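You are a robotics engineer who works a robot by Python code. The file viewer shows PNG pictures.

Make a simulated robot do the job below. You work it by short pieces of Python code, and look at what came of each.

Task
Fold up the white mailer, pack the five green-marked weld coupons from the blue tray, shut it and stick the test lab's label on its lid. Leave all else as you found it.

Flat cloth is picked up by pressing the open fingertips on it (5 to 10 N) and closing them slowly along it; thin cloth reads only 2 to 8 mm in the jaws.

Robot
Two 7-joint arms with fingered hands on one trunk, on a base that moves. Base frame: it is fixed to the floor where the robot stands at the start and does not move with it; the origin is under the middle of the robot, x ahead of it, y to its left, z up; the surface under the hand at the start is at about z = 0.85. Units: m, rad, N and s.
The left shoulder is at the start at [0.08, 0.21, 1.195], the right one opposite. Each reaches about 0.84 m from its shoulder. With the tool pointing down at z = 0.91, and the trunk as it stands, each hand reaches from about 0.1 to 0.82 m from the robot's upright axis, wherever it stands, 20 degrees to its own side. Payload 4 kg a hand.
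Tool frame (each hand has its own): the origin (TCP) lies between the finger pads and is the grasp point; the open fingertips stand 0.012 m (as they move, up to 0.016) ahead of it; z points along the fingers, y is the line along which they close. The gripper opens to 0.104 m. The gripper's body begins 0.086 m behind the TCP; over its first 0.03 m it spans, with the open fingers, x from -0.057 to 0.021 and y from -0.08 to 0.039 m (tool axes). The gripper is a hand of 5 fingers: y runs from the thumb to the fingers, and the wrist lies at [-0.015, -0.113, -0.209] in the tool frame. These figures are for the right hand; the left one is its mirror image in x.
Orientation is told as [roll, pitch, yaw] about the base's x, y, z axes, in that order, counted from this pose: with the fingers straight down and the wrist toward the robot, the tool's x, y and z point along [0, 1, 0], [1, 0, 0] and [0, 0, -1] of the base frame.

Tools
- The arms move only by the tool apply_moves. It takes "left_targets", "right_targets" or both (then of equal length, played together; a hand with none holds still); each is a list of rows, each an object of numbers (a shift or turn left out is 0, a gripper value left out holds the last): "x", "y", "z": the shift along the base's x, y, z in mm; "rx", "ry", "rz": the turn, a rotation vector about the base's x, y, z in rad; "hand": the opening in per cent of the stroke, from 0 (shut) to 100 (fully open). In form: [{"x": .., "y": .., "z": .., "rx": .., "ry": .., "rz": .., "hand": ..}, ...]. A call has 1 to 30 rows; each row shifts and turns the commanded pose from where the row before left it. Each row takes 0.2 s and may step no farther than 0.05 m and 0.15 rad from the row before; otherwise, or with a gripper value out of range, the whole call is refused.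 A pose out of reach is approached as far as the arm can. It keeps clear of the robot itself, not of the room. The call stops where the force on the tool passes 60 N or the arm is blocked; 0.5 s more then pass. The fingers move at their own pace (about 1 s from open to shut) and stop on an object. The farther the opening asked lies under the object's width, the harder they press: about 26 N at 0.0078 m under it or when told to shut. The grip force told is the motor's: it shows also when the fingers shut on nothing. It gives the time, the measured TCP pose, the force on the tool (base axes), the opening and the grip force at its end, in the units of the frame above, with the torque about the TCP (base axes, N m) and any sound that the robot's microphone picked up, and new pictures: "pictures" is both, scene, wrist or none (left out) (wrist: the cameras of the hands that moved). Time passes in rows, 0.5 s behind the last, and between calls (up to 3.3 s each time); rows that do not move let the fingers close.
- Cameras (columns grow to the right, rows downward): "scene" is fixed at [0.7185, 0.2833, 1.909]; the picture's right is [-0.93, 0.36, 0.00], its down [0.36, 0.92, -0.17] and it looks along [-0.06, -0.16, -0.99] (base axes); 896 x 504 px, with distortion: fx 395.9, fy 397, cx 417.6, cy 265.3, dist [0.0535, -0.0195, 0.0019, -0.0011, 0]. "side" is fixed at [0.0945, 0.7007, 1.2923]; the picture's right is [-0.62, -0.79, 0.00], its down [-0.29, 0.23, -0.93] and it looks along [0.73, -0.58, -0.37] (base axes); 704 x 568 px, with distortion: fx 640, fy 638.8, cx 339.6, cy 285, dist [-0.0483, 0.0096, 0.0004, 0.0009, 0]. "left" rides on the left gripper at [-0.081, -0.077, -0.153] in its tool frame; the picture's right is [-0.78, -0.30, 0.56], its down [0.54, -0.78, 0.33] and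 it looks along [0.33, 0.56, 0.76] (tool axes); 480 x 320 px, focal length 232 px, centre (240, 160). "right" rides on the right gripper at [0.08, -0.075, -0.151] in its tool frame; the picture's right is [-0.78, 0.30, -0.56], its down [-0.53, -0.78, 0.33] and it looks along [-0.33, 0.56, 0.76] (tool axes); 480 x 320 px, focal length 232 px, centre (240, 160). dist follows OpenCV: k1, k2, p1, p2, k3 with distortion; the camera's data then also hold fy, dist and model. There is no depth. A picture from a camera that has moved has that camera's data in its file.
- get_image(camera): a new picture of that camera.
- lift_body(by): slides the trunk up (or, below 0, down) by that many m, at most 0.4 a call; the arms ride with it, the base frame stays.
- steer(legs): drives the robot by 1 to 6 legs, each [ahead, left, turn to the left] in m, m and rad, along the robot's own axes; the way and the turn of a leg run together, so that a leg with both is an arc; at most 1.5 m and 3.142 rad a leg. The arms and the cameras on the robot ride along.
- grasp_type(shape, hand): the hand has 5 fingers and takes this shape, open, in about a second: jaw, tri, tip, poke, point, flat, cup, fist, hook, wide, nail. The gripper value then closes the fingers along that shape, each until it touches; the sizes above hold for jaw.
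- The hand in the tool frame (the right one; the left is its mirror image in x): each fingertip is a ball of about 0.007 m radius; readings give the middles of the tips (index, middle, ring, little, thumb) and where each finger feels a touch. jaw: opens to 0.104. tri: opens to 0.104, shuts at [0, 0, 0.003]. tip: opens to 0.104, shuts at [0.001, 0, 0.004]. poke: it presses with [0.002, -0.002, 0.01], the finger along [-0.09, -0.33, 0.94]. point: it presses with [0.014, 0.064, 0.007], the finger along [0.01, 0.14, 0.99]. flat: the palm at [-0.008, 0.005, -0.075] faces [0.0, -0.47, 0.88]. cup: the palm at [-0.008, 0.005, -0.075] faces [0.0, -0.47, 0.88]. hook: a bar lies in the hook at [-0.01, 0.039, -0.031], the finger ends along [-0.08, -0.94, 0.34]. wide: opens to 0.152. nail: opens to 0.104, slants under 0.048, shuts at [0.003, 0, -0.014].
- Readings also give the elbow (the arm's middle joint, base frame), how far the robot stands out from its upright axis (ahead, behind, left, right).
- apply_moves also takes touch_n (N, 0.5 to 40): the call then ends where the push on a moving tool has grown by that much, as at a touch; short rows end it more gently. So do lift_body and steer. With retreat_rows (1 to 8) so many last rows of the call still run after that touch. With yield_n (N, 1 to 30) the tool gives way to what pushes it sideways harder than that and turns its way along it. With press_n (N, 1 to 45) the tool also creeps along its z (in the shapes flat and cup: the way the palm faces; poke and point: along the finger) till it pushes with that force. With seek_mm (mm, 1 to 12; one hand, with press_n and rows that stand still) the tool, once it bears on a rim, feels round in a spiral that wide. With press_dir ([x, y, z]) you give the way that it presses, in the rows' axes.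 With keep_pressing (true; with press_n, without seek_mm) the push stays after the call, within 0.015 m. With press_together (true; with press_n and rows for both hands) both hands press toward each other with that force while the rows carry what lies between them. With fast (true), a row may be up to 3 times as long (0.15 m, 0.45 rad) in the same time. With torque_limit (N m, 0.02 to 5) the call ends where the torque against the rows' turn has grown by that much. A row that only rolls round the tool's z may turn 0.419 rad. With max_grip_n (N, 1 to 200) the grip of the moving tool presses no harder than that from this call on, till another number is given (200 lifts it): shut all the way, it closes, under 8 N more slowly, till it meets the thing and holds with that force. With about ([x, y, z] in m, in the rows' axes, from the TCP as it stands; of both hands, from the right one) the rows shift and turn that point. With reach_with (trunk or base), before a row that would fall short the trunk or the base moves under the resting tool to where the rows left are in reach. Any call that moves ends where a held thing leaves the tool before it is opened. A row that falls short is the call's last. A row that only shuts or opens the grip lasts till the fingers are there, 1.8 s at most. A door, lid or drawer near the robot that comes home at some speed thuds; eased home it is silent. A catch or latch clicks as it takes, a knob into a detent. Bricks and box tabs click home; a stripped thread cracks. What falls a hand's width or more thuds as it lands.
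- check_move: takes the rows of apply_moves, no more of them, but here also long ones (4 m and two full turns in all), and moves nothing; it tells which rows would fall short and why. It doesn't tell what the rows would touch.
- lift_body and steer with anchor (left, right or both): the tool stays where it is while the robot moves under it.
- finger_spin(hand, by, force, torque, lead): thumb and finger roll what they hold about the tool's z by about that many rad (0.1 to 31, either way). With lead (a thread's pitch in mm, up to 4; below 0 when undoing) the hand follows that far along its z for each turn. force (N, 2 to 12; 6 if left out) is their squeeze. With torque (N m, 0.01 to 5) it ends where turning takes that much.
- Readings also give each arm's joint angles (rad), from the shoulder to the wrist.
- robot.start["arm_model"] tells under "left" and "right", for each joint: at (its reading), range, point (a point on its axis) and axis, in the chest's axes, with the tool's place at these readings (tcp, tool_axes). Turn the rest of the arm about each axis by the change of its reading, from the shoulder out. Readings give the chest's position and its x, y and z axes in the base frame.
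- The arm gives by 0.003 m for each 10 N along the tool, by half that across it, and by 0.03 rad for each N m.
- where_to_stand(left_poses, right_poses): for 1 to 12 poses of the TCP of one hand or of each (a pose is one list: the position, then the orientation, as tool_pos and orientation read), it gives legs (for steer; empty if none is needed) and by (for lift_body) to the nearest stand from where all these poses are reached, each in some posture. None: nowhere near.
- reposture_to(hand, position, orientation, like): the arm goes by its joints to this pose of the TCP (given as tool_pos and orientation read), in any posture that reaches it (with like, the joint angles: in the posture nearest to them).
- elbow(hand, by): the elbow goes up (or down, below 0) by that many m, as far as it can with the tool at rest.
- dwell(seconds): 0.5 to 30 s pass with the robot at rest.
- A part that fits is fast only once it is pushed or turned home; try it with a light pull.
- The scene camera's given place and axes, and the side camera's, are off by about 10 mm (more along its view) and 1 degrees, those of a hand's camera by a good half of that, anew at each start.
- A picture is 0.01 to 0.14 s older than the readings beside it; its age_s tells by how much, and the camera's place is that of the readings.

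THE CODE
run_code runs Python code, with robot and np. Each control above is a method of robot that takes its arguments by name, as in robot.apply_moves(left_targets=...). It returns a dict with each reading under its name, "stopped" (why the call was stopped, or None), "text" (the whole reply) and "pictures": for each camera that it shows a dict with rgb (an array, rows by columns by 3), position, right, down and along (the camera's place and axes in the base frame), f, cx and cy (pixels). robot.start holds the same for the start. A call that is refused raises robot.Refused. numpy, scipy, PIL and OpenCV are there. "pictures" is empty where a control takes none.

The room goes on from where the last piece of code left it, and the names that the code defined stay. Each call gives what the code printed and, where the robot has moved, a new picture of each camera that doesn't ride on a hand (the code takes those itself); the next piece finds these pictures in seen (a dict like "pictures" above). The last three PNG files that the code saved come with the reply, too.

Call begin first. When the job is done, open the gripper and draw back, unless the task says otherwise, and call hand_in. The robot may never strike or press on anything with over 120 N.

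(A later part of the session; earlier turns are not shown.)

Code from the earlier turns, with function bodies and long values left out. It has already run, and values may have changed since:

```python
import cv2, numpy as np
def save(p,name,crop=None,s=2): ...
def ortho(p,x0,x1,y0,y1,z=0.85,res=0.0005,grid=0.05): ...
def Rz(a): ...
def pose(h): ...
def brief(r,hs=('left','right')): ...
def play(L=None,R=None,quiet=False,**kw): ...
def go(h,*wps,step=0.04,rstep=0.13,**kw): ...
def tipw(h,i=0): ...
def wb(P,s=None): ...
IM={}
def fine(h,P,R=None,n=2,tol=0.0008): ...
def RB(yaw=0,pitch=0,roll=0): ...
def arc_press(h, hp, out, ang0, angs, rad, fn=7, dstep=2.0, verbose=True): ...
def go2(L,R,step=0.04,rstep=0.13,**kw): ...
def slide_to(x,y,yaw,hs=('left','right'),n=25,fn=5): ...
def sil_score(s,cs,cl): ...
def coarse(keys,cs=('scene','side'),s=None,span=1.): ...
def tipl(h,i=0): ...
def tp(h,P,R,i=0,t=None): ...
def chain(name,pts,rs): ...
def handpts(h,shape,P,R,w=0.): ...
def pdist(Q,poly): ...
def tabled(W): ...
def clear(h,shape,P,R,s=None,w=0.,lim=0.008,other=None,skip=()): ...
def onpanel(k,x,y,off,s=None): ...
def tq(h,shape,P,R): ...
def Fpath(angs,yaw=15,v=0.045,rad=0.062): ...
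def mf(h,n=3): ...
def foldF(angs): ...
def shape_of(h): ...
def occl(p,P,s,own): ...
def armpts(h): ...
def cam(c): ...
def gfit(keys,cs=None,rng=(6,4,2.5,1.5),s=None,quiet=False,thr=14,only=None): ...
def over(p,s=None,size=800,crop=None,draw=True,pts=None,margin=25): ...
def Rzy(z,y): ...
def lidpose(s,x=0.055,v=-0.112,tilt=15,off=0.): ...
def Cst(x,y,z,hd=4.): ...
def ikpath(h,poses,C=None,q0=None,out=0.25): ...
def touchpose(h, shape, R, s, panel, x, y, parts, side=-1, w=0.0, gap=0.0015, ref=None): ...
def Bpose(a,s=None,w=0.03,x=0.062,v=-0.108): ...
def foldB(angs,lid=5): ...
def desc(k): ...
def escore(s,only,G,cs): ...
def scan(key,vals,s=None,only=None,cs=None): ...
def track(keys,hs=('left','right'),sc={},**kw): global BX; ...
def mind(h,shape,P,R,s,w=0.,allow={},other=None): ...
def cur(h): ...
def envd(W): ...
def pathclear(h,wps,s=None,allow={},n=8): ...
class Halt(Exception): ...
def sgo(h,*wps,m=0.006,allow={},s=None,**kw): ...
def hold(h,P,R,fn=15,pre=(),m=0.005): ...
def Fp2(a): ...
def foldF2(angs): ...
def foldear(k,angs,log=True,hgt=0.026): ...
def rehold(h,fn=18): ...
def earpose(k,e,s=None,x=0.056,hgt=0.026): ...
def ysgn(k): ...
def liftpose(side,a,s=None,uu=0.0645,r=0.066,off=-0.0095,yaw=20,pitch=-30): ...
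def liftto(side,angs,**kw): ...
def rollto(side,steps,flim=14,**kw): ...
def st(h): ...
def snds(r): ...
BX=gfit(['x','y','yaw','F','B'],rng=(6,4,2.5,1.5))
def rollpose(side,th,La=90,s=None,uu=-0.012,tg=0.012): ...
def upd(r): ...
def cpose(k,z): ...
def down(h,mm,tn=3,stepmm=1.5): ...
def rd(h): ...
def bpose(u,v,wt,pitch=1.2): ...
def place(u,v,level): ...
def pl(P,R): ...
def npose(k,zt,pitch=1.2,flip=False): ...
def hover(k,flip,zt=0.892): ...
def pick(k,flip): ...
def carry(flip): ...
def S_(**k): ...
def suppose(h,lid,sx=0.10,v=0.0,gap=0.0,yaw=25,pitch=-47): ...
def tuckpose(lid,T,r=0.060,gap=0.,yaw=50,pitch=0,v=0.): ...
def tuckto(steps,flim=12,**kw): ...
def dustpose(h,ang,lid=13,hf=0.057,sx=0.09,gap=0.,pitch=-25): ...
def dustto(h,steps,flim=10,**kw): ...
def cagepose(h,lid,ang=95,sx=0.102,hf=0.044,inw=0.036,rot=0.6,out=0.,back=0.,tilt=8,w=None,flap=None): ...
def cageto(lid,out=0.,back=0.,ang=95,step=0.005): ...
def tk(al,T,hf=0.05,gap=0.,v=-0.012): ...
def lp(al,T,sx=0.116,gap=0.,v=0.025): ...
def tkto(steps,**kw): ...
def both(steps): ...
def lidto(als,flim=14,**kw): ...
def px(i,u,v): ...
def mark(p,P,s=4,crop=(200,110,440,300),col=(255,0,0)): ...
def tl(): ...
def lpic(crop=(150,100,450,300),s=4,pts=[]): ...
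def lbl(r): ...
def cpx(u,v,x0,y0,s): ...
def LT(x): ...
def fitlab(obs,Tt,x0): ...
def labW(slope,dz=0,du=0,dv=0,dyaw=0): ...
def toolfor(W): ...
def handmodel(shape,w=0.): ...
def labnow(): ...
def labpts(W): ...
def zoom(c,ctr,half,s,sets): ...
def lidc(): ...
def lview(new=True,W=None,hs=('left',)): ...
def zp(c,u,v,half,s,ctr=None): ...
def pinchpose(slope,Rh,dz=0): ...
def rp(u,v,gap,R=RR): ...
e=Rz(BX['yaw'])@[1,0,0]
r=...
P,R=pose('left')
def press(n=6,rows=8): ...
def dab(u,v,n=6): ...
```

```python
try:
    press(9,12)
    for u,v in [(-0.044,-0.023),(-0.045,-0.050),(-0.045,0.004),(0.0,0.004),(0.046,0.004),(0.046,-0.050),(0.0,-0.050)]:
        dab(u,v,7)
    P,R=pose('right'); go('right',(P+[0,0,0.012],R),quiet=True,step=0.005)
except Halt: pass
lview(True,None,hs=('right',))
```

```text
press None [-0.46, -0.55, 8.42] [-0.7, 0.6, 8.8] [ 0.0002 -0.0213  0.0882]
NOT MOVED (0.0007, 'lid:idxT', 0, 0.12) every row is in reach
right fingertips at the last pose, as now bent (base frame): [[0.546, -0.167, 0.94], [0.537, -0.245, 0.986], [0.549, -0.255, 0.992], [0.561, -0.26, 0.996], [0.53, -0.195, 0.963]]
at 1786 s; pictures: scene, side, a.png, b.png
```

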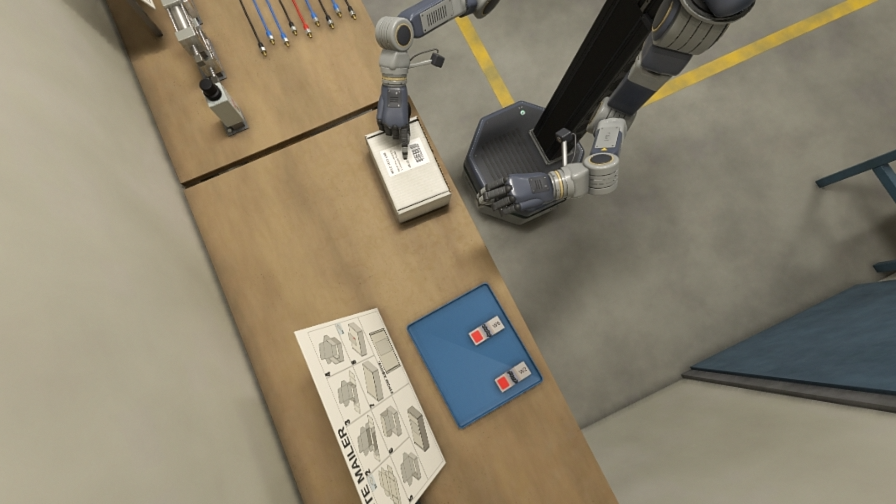

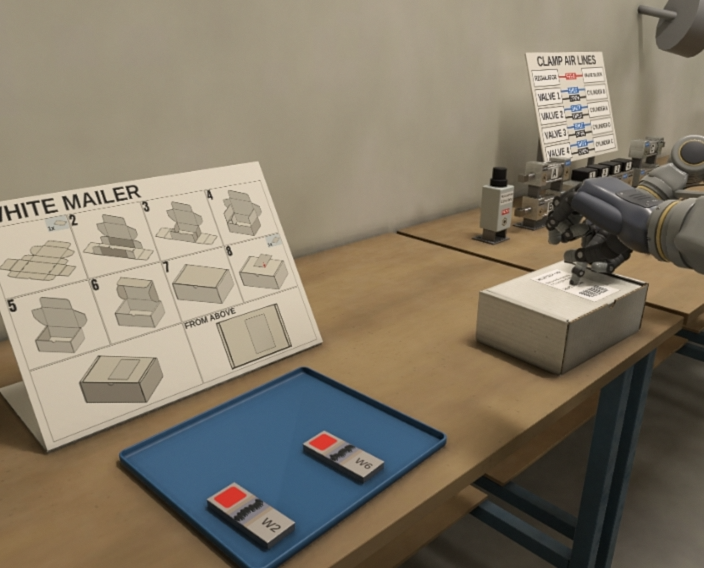

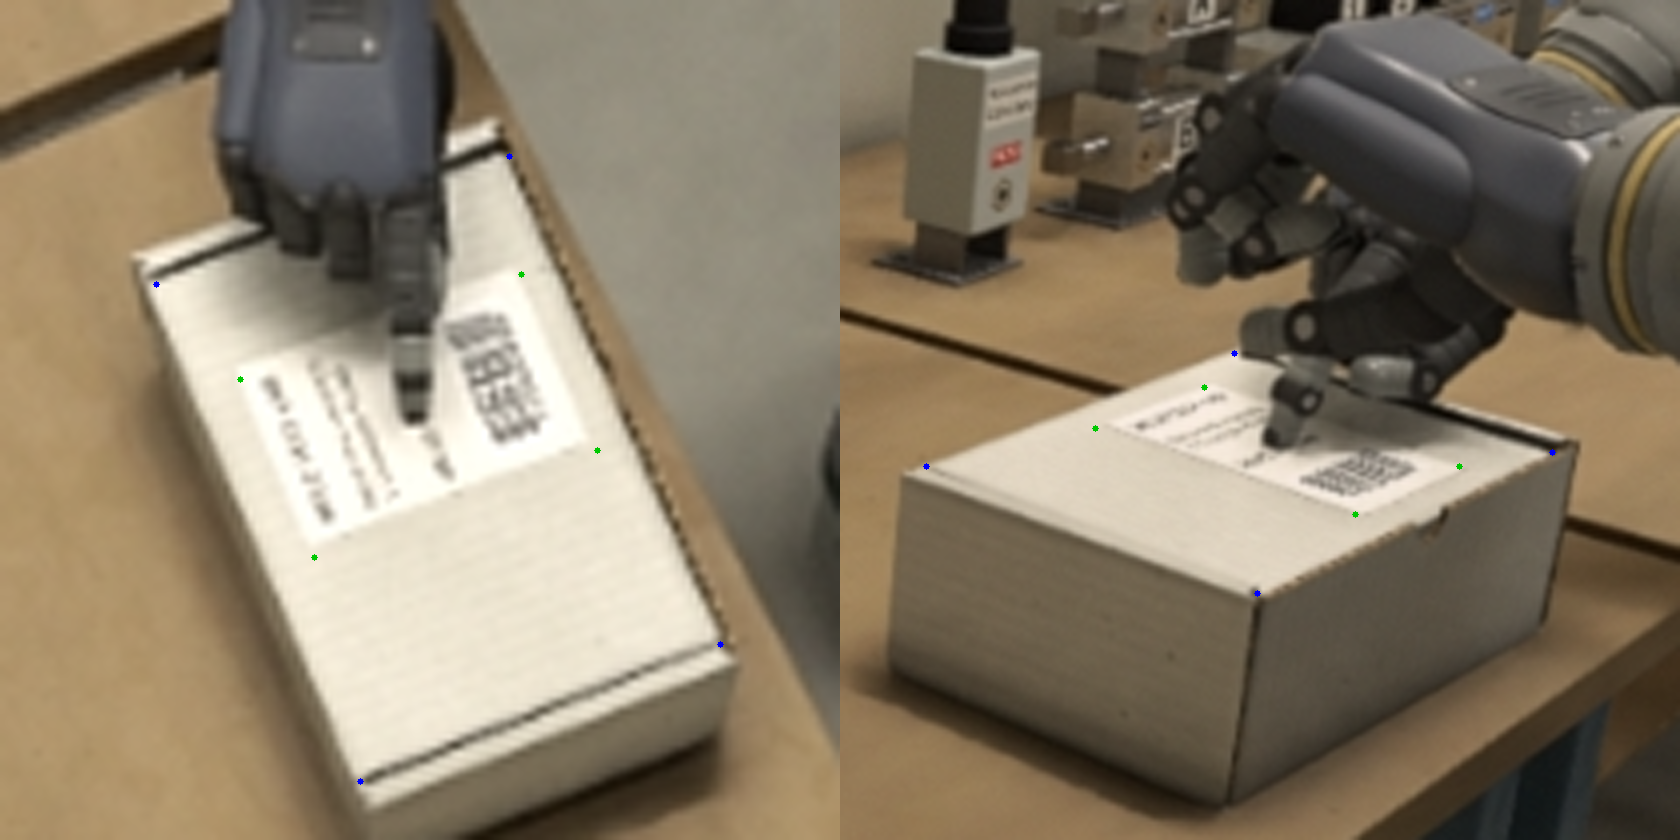

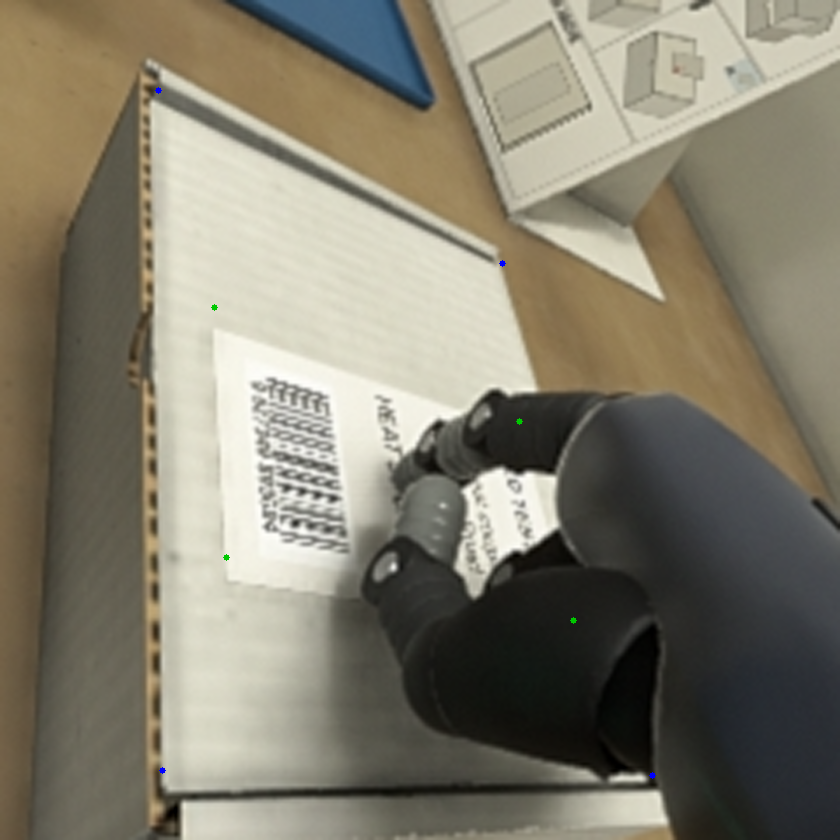

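```python
def dab(u,v,n=6):
    play(R=[{'z':5.}]*3,quiet=True)
    sgo('right',rp(u,v,0.008),m=0.001,step=0.015)
    fine('right',*rp(u,v,0.005),n=1)
    r=down('right',10,tn=1.5,stepmm=1.0)
    return press(n,10)
try:
    for u,v in [(-0.044,-0.023),(-0.045,-0.050),(-0.045,0.004),(0.0,0.004),(0.046,0.004),(0.046,-0.050),(0.0,-0.050)]:
        dab(u,v,7)
    play(R=[{'z':5.}]*4,quiet=True)
except Halt: pass
lview(True,None,hs=('right',))
```

```text
right ok (0.0075, 'lid:idxT', 0, 1.0) elbow [ 0.23 -0.47  1.  ] [-0.073, 0.588, -0.243, 1.333, 0.689, -1.288, -0.745]
press None [-0.72, -1.11, 5.44] [-0.8, -0.2, 6.5] [-0.0404 -0.0241  0.0865]
right ok (0.0073, 'lid:idxT', 0, 0.12) elbow [ 0.22 -0.49  1.  ] [-0.016, 0.565, -0.22, 1.358, 0.723, -1.33, -0.808]
press None [-0.38, -0.49, 5.63] [-0.2, -0.1, 6.5] [-0.0458 -0.0479  0.0864]
right ok (0.0063, 'lid:idxT', 0, 0.12) elbow [ 0.24 -0.47  1.01] [-0.129, 0.62, -0.255, 1.286, 0.674, -1.244, -0.7]
press None [-0.99, -0.79, 5.01] [-1.0, -0.5, 5.5] [-0.0426  0.0053  0.085 ]
right ok (0.0067, 'lid:idxT', 0, 0.12) elbow [ 0.27 -0.46  1.03] [-0.136, 0.759, -0.232, 1.058, 0.723, -1.182, -0.785]
press None [-0.59, -0.78, 5.58] [-1.1, -1.1, 7.6] [0.0009 0.0041 0.0889]
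right ok (0.0071, 'lid:idxT', 0, 0.12) elbow [ 0.3  -0.45  1.07] [-0.15, 0.92, -0.211, 0.794, 0.77, -1.133, -0.881]
press None [-0.73, -1.07, 5.31] [-1.2, -1.2, 7.6] [0.0453 0.0045 0.0894]
right ok (0.0058, 'lid:idxT', 0, 0.12) elbow [ 0.3  -0.47  1.06] [-0.047, 0.871, -0.187, 0.881, 0.792, -1.225, -0.949]
press None [-1.25, -0.51, 5.52] [-1.8, -0.6, 7.2] [ 0.0471 -0.0501  0.0892]
right ok (0.007, 'lid:idxT', 0, 0.12) elbow [ 0.26 -0.48  1.03] [-0.033, 0.703, -0.202, 1.148, 0.75, -1.285, -0.867]
press None [-1.06, -1.06, 5.42] [-2.1, -0.5, 6.1] [ 0.002  -0.0501  0.0881]
at 1847 s; pictures: scene, side, a.png, b.png
```

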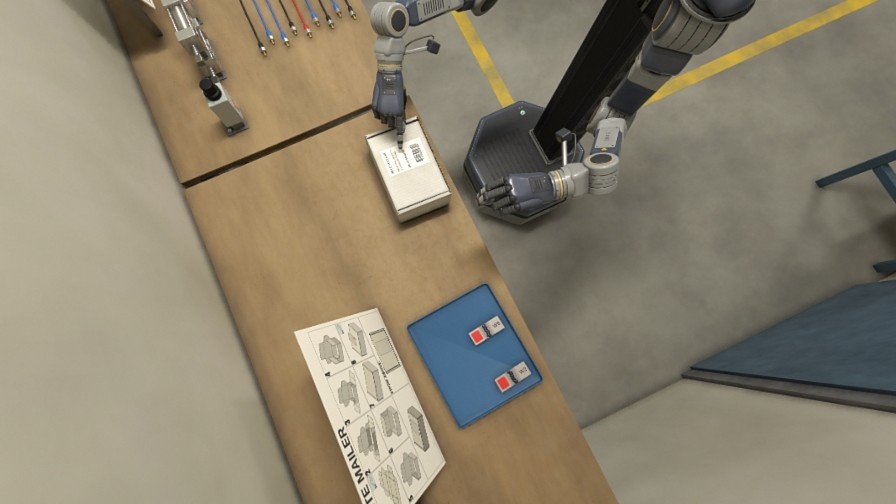

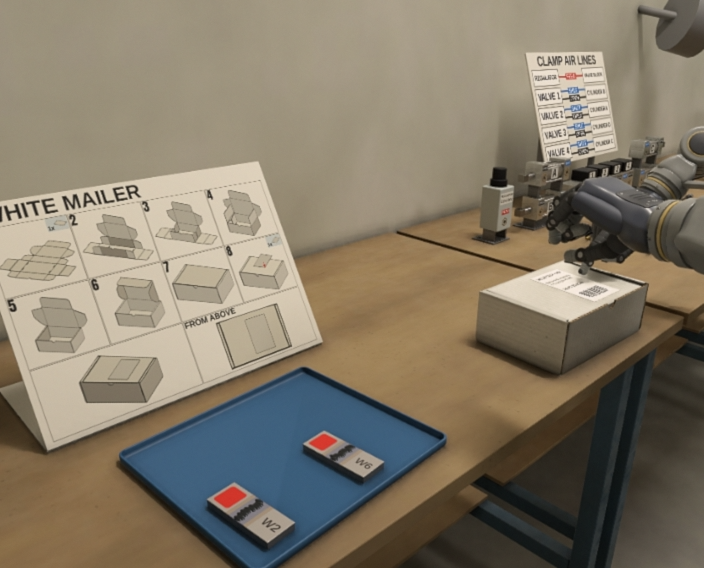

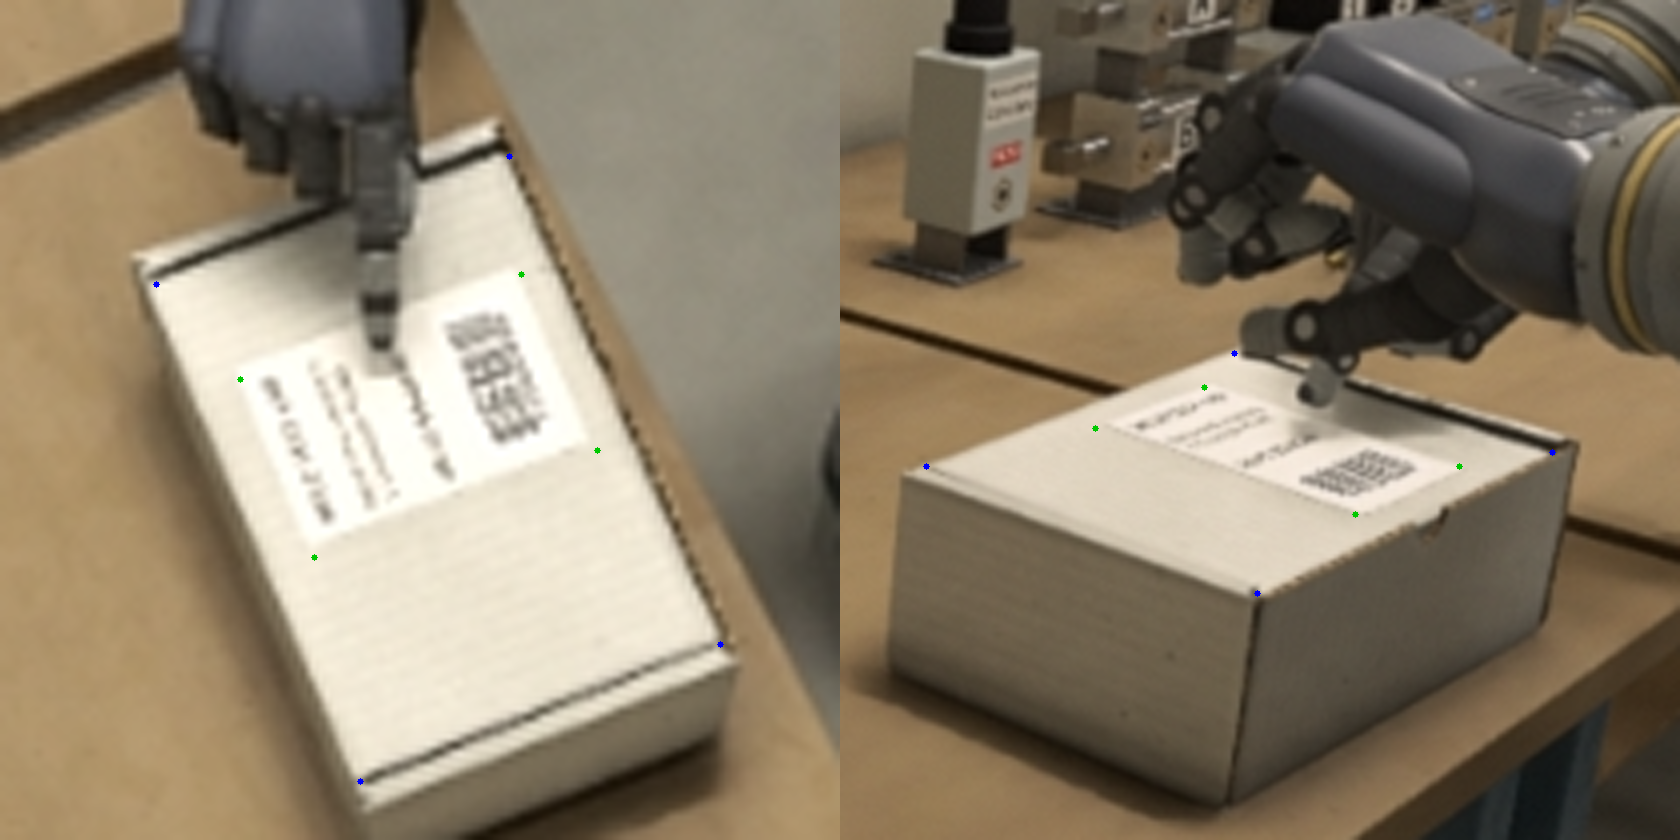

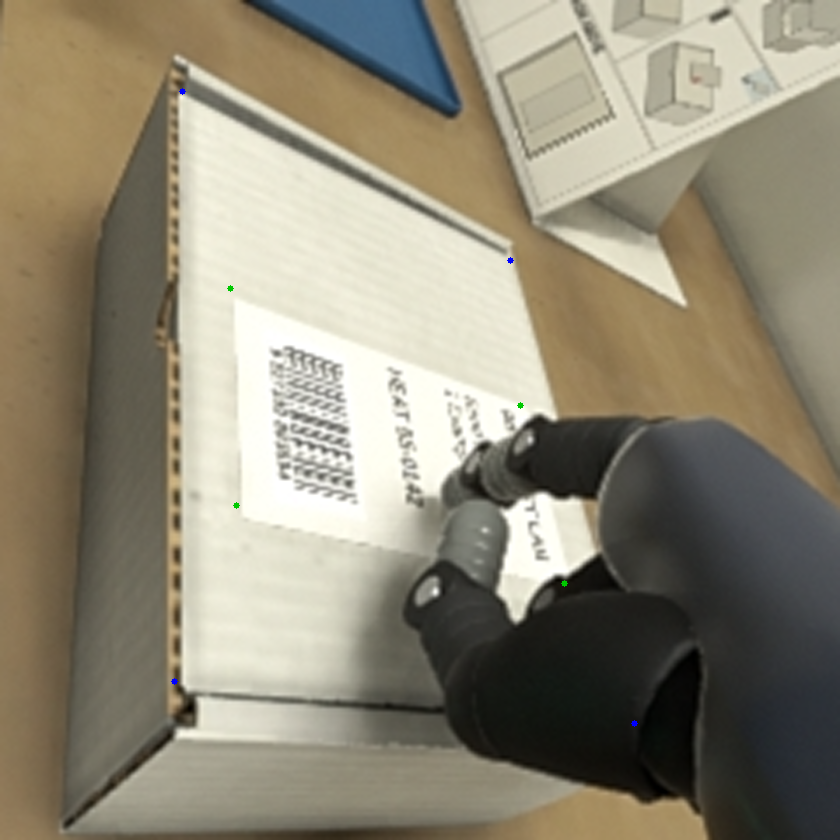

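```python
s0=cam('scene')
try:
    sgo('right',rp(0.0,-0.035,0.008),m=0.001,step=0.015)
    fine('right',*rp(0.0,-0.035,0.005),n=1)
    r=down('right',10,tn=1.5,stepmm=1.0); press(3,6)
    f=Rz(BX['yaw'])@[0,1,0]
    for k in range(3):
        r=upd(robot.apply_moves(right_targets=[{'x':float(f[0]),'y':float(f[1])}]*4,press_n=3,press_dir=[0,0,-1]))
        print(r['stopped'],r['right_contact_force'],np.round(wb(tipw('right',0)),4))
    play(R=[{'z':5.}]*4,quiet=True)
    sgo('right',rp(0.0,-0.12,0.06),m=0.001)
except Halt: pass
s1=cam('scene')
save(np.hstack([ortho(s,0.50,0.69,-0.27,-0.01,z=0.933,res=0.0003,grid=0.02) for s in (s0,s1)]),'a.png',None,1)
IM['right']=cam('right'); save(IM['right'],'b.png',None,2)
```

```text
right ok (0.0075, 'lid:idxT', 0, 1.0) elbow [ 0.26 -0.47  1.03] [-0.063, 0.721, -0.209, 1.127, 0.737, -1.262, -0.84]
press None [-0.04, -0.45, 1.79] [-1.7, 0.0, 2.8] [ 0.001 -0.034  0.087]
None [-1.6, -1.6, 5.3] [ 0.001  -0.0332  0.0883]
None [0.7, -1.3, 1.6] [ 0.0027 -0.0286  0.0892]
None [0.6, -1.7, 2.2] [ 0.002  -0.0218  0.0889]
right ok (0.0209, 'lid:idxT', 0, 0.12) elbow [ 0.27 -0.5   1.04] [0.098, 0.757, -0.159, 1.246, 0.791, -1.501, -0.883]
at 1859 s; pictures: scene, side, a.png, b.png
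```

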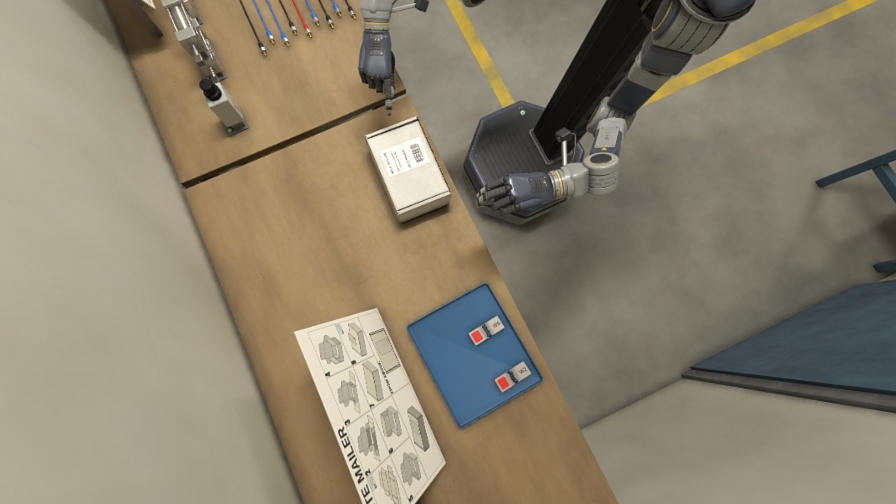

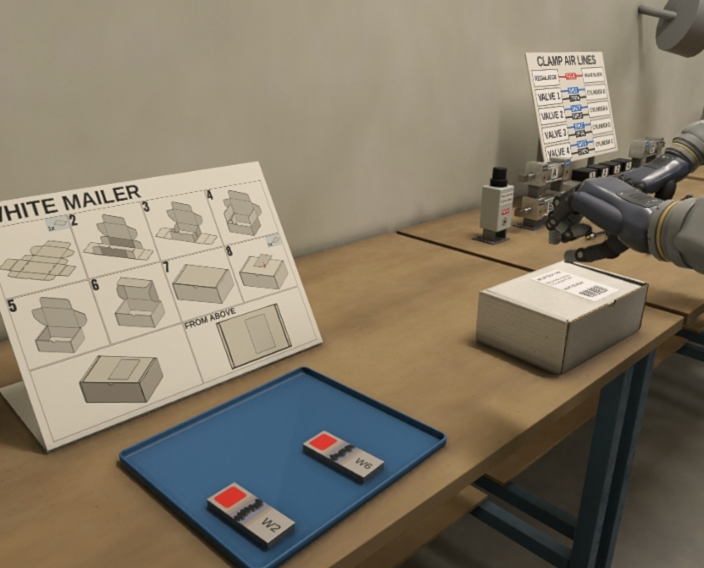

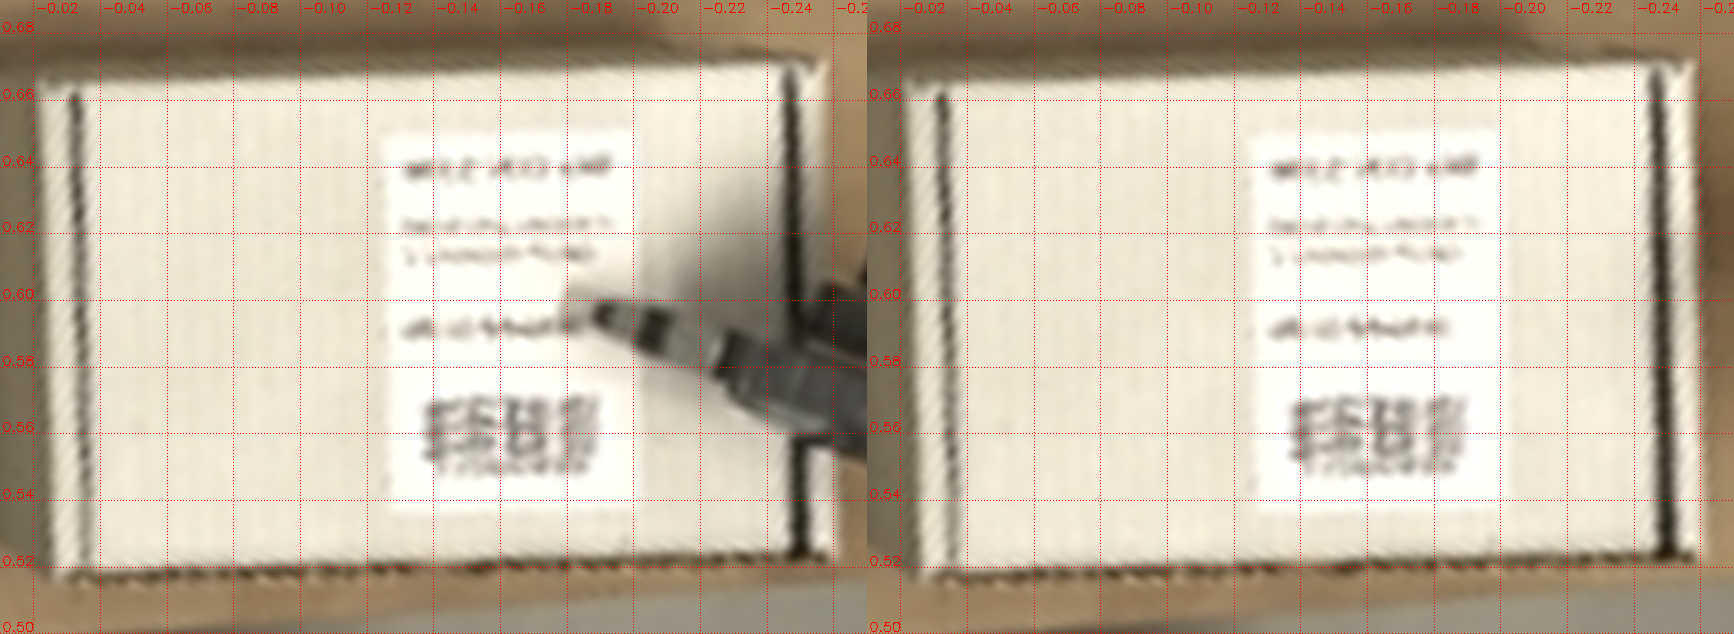

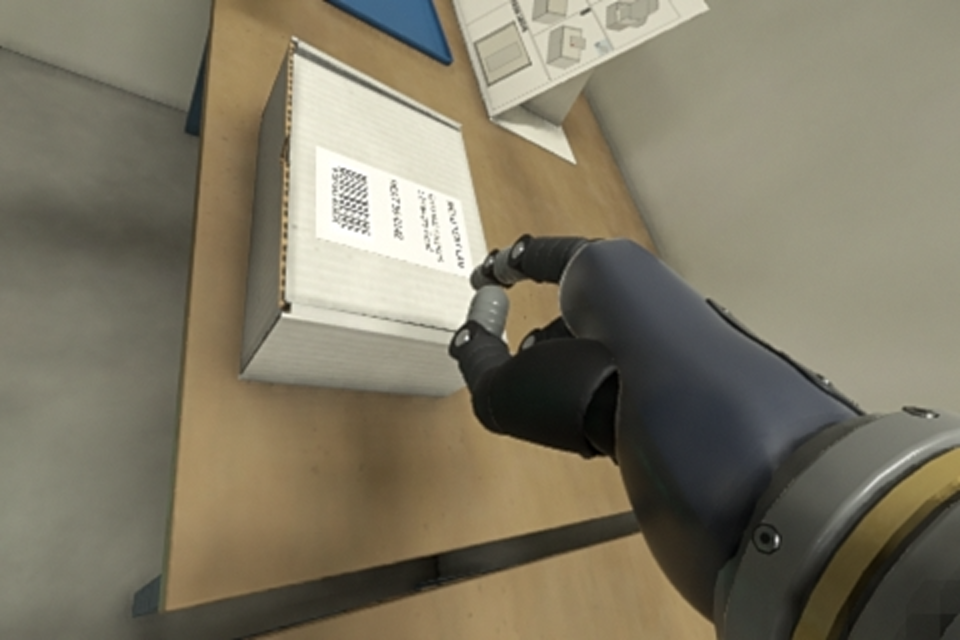

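```python
try:
    sgo('right',([0.55,-0.42,1.06],RB(45,-20)),([0.42,-0.52,1.10],RB(15,-30)))
    sgo('left',([0.42,0.04,1.12],RB(-5,-35)))
except Halt: pass
for h in ('left','right'): r=upd(robot.grasp_type(shape='jaw',hand=h))
r=play(L=[{'hand':100.}]*4,R=[{'hand':100.}]*4,max_grip_n=200,quiet=True)
r=upd(robot.steer(legs=[[-0.08,0.0,0.0]]))
r=upd(robot.dwell(seconds=10)); brief(r)
lview(True,None,hs=('left','right'))
```

```text
right ok (0.0704, 'R:idxT', 0, 0.12) elbow [ 0.11 -0.5   0.97] [0.464, 0.147, 0.202, 2.405, 0.766, -1.573, -0.459]
left ok (0.1559, 'L:thumbT', 0, 0.12) elbow [ 0.08 -0.03  0.97] [0.84, 0.253, -0.188, 2.281, -2.361, 1.415, 2.742]
t=1877.2 stop=None
 l p=[0.342, 0.0329, 1.1208] o=[0.0, -35.0, -4.0] F=[0.3, -0.7, -0.8] w=0.1028 g=0.0
 r p=[0.3428, -0.5258, 1.1021] o=[-0.1, -30.3, 16.1] F=[0.7, 0.1, 0.0] w=0.1014 g=0.0
  > left_mean force: [0.02, -0.03, 0.04]
  > right_mean force: [0.0, -0.01, -0.06]
at 1877 s; pictures: scene, side, a.png, b.png
```

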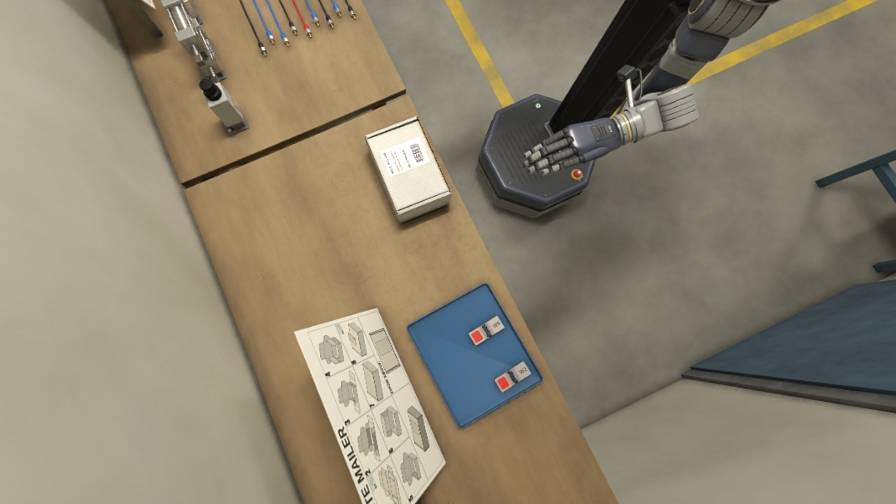

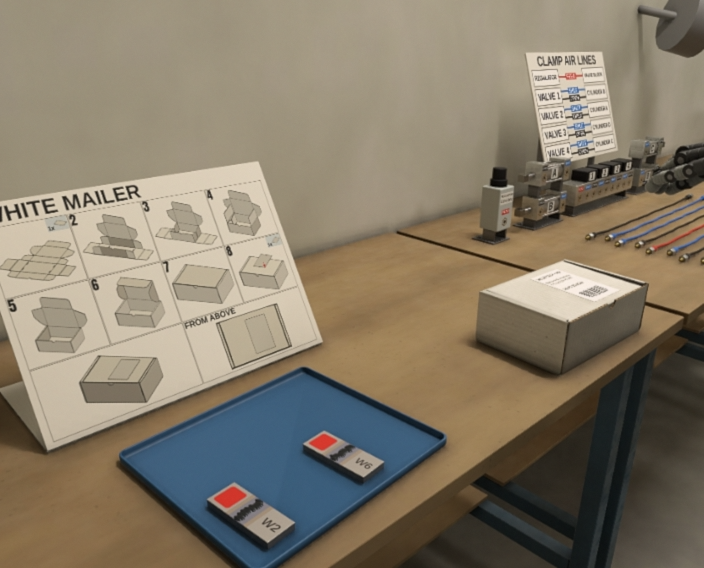

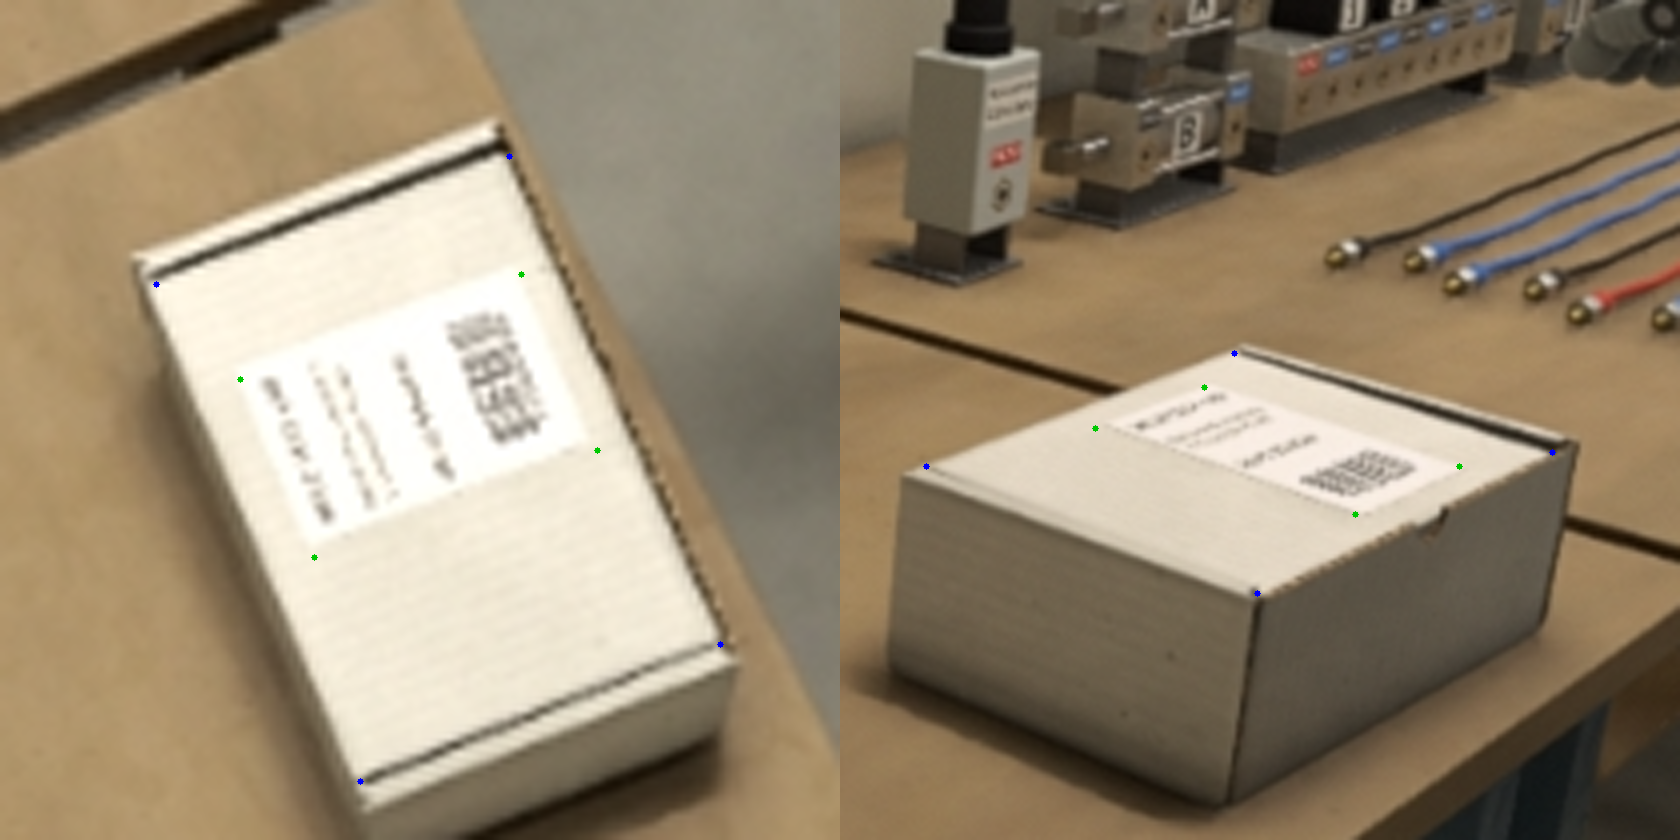

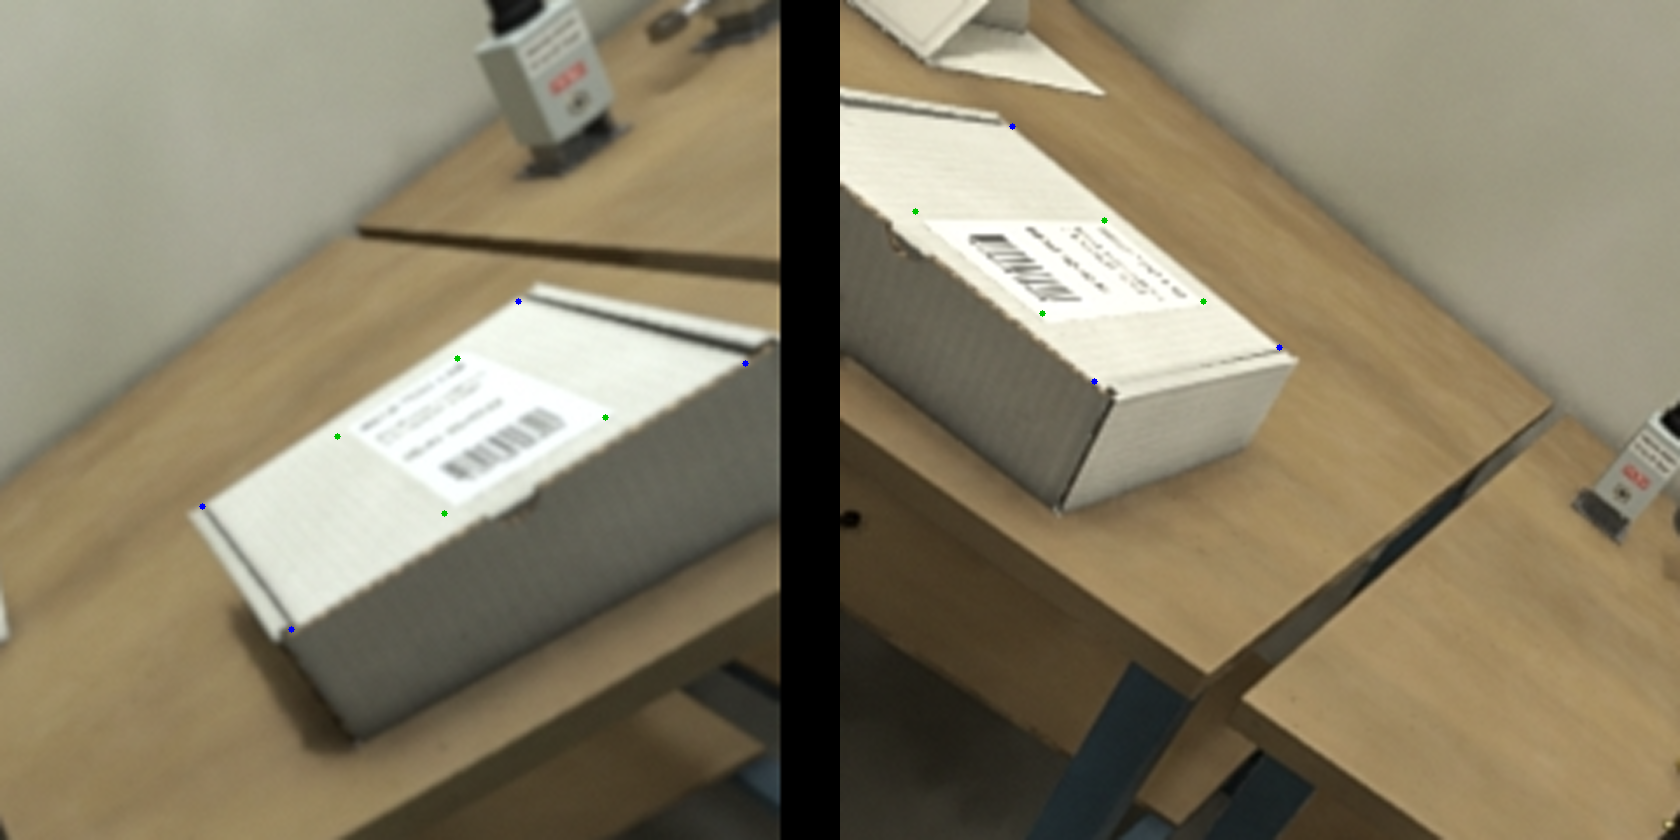

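Request:
hand_in()

```text
Handed in.
```

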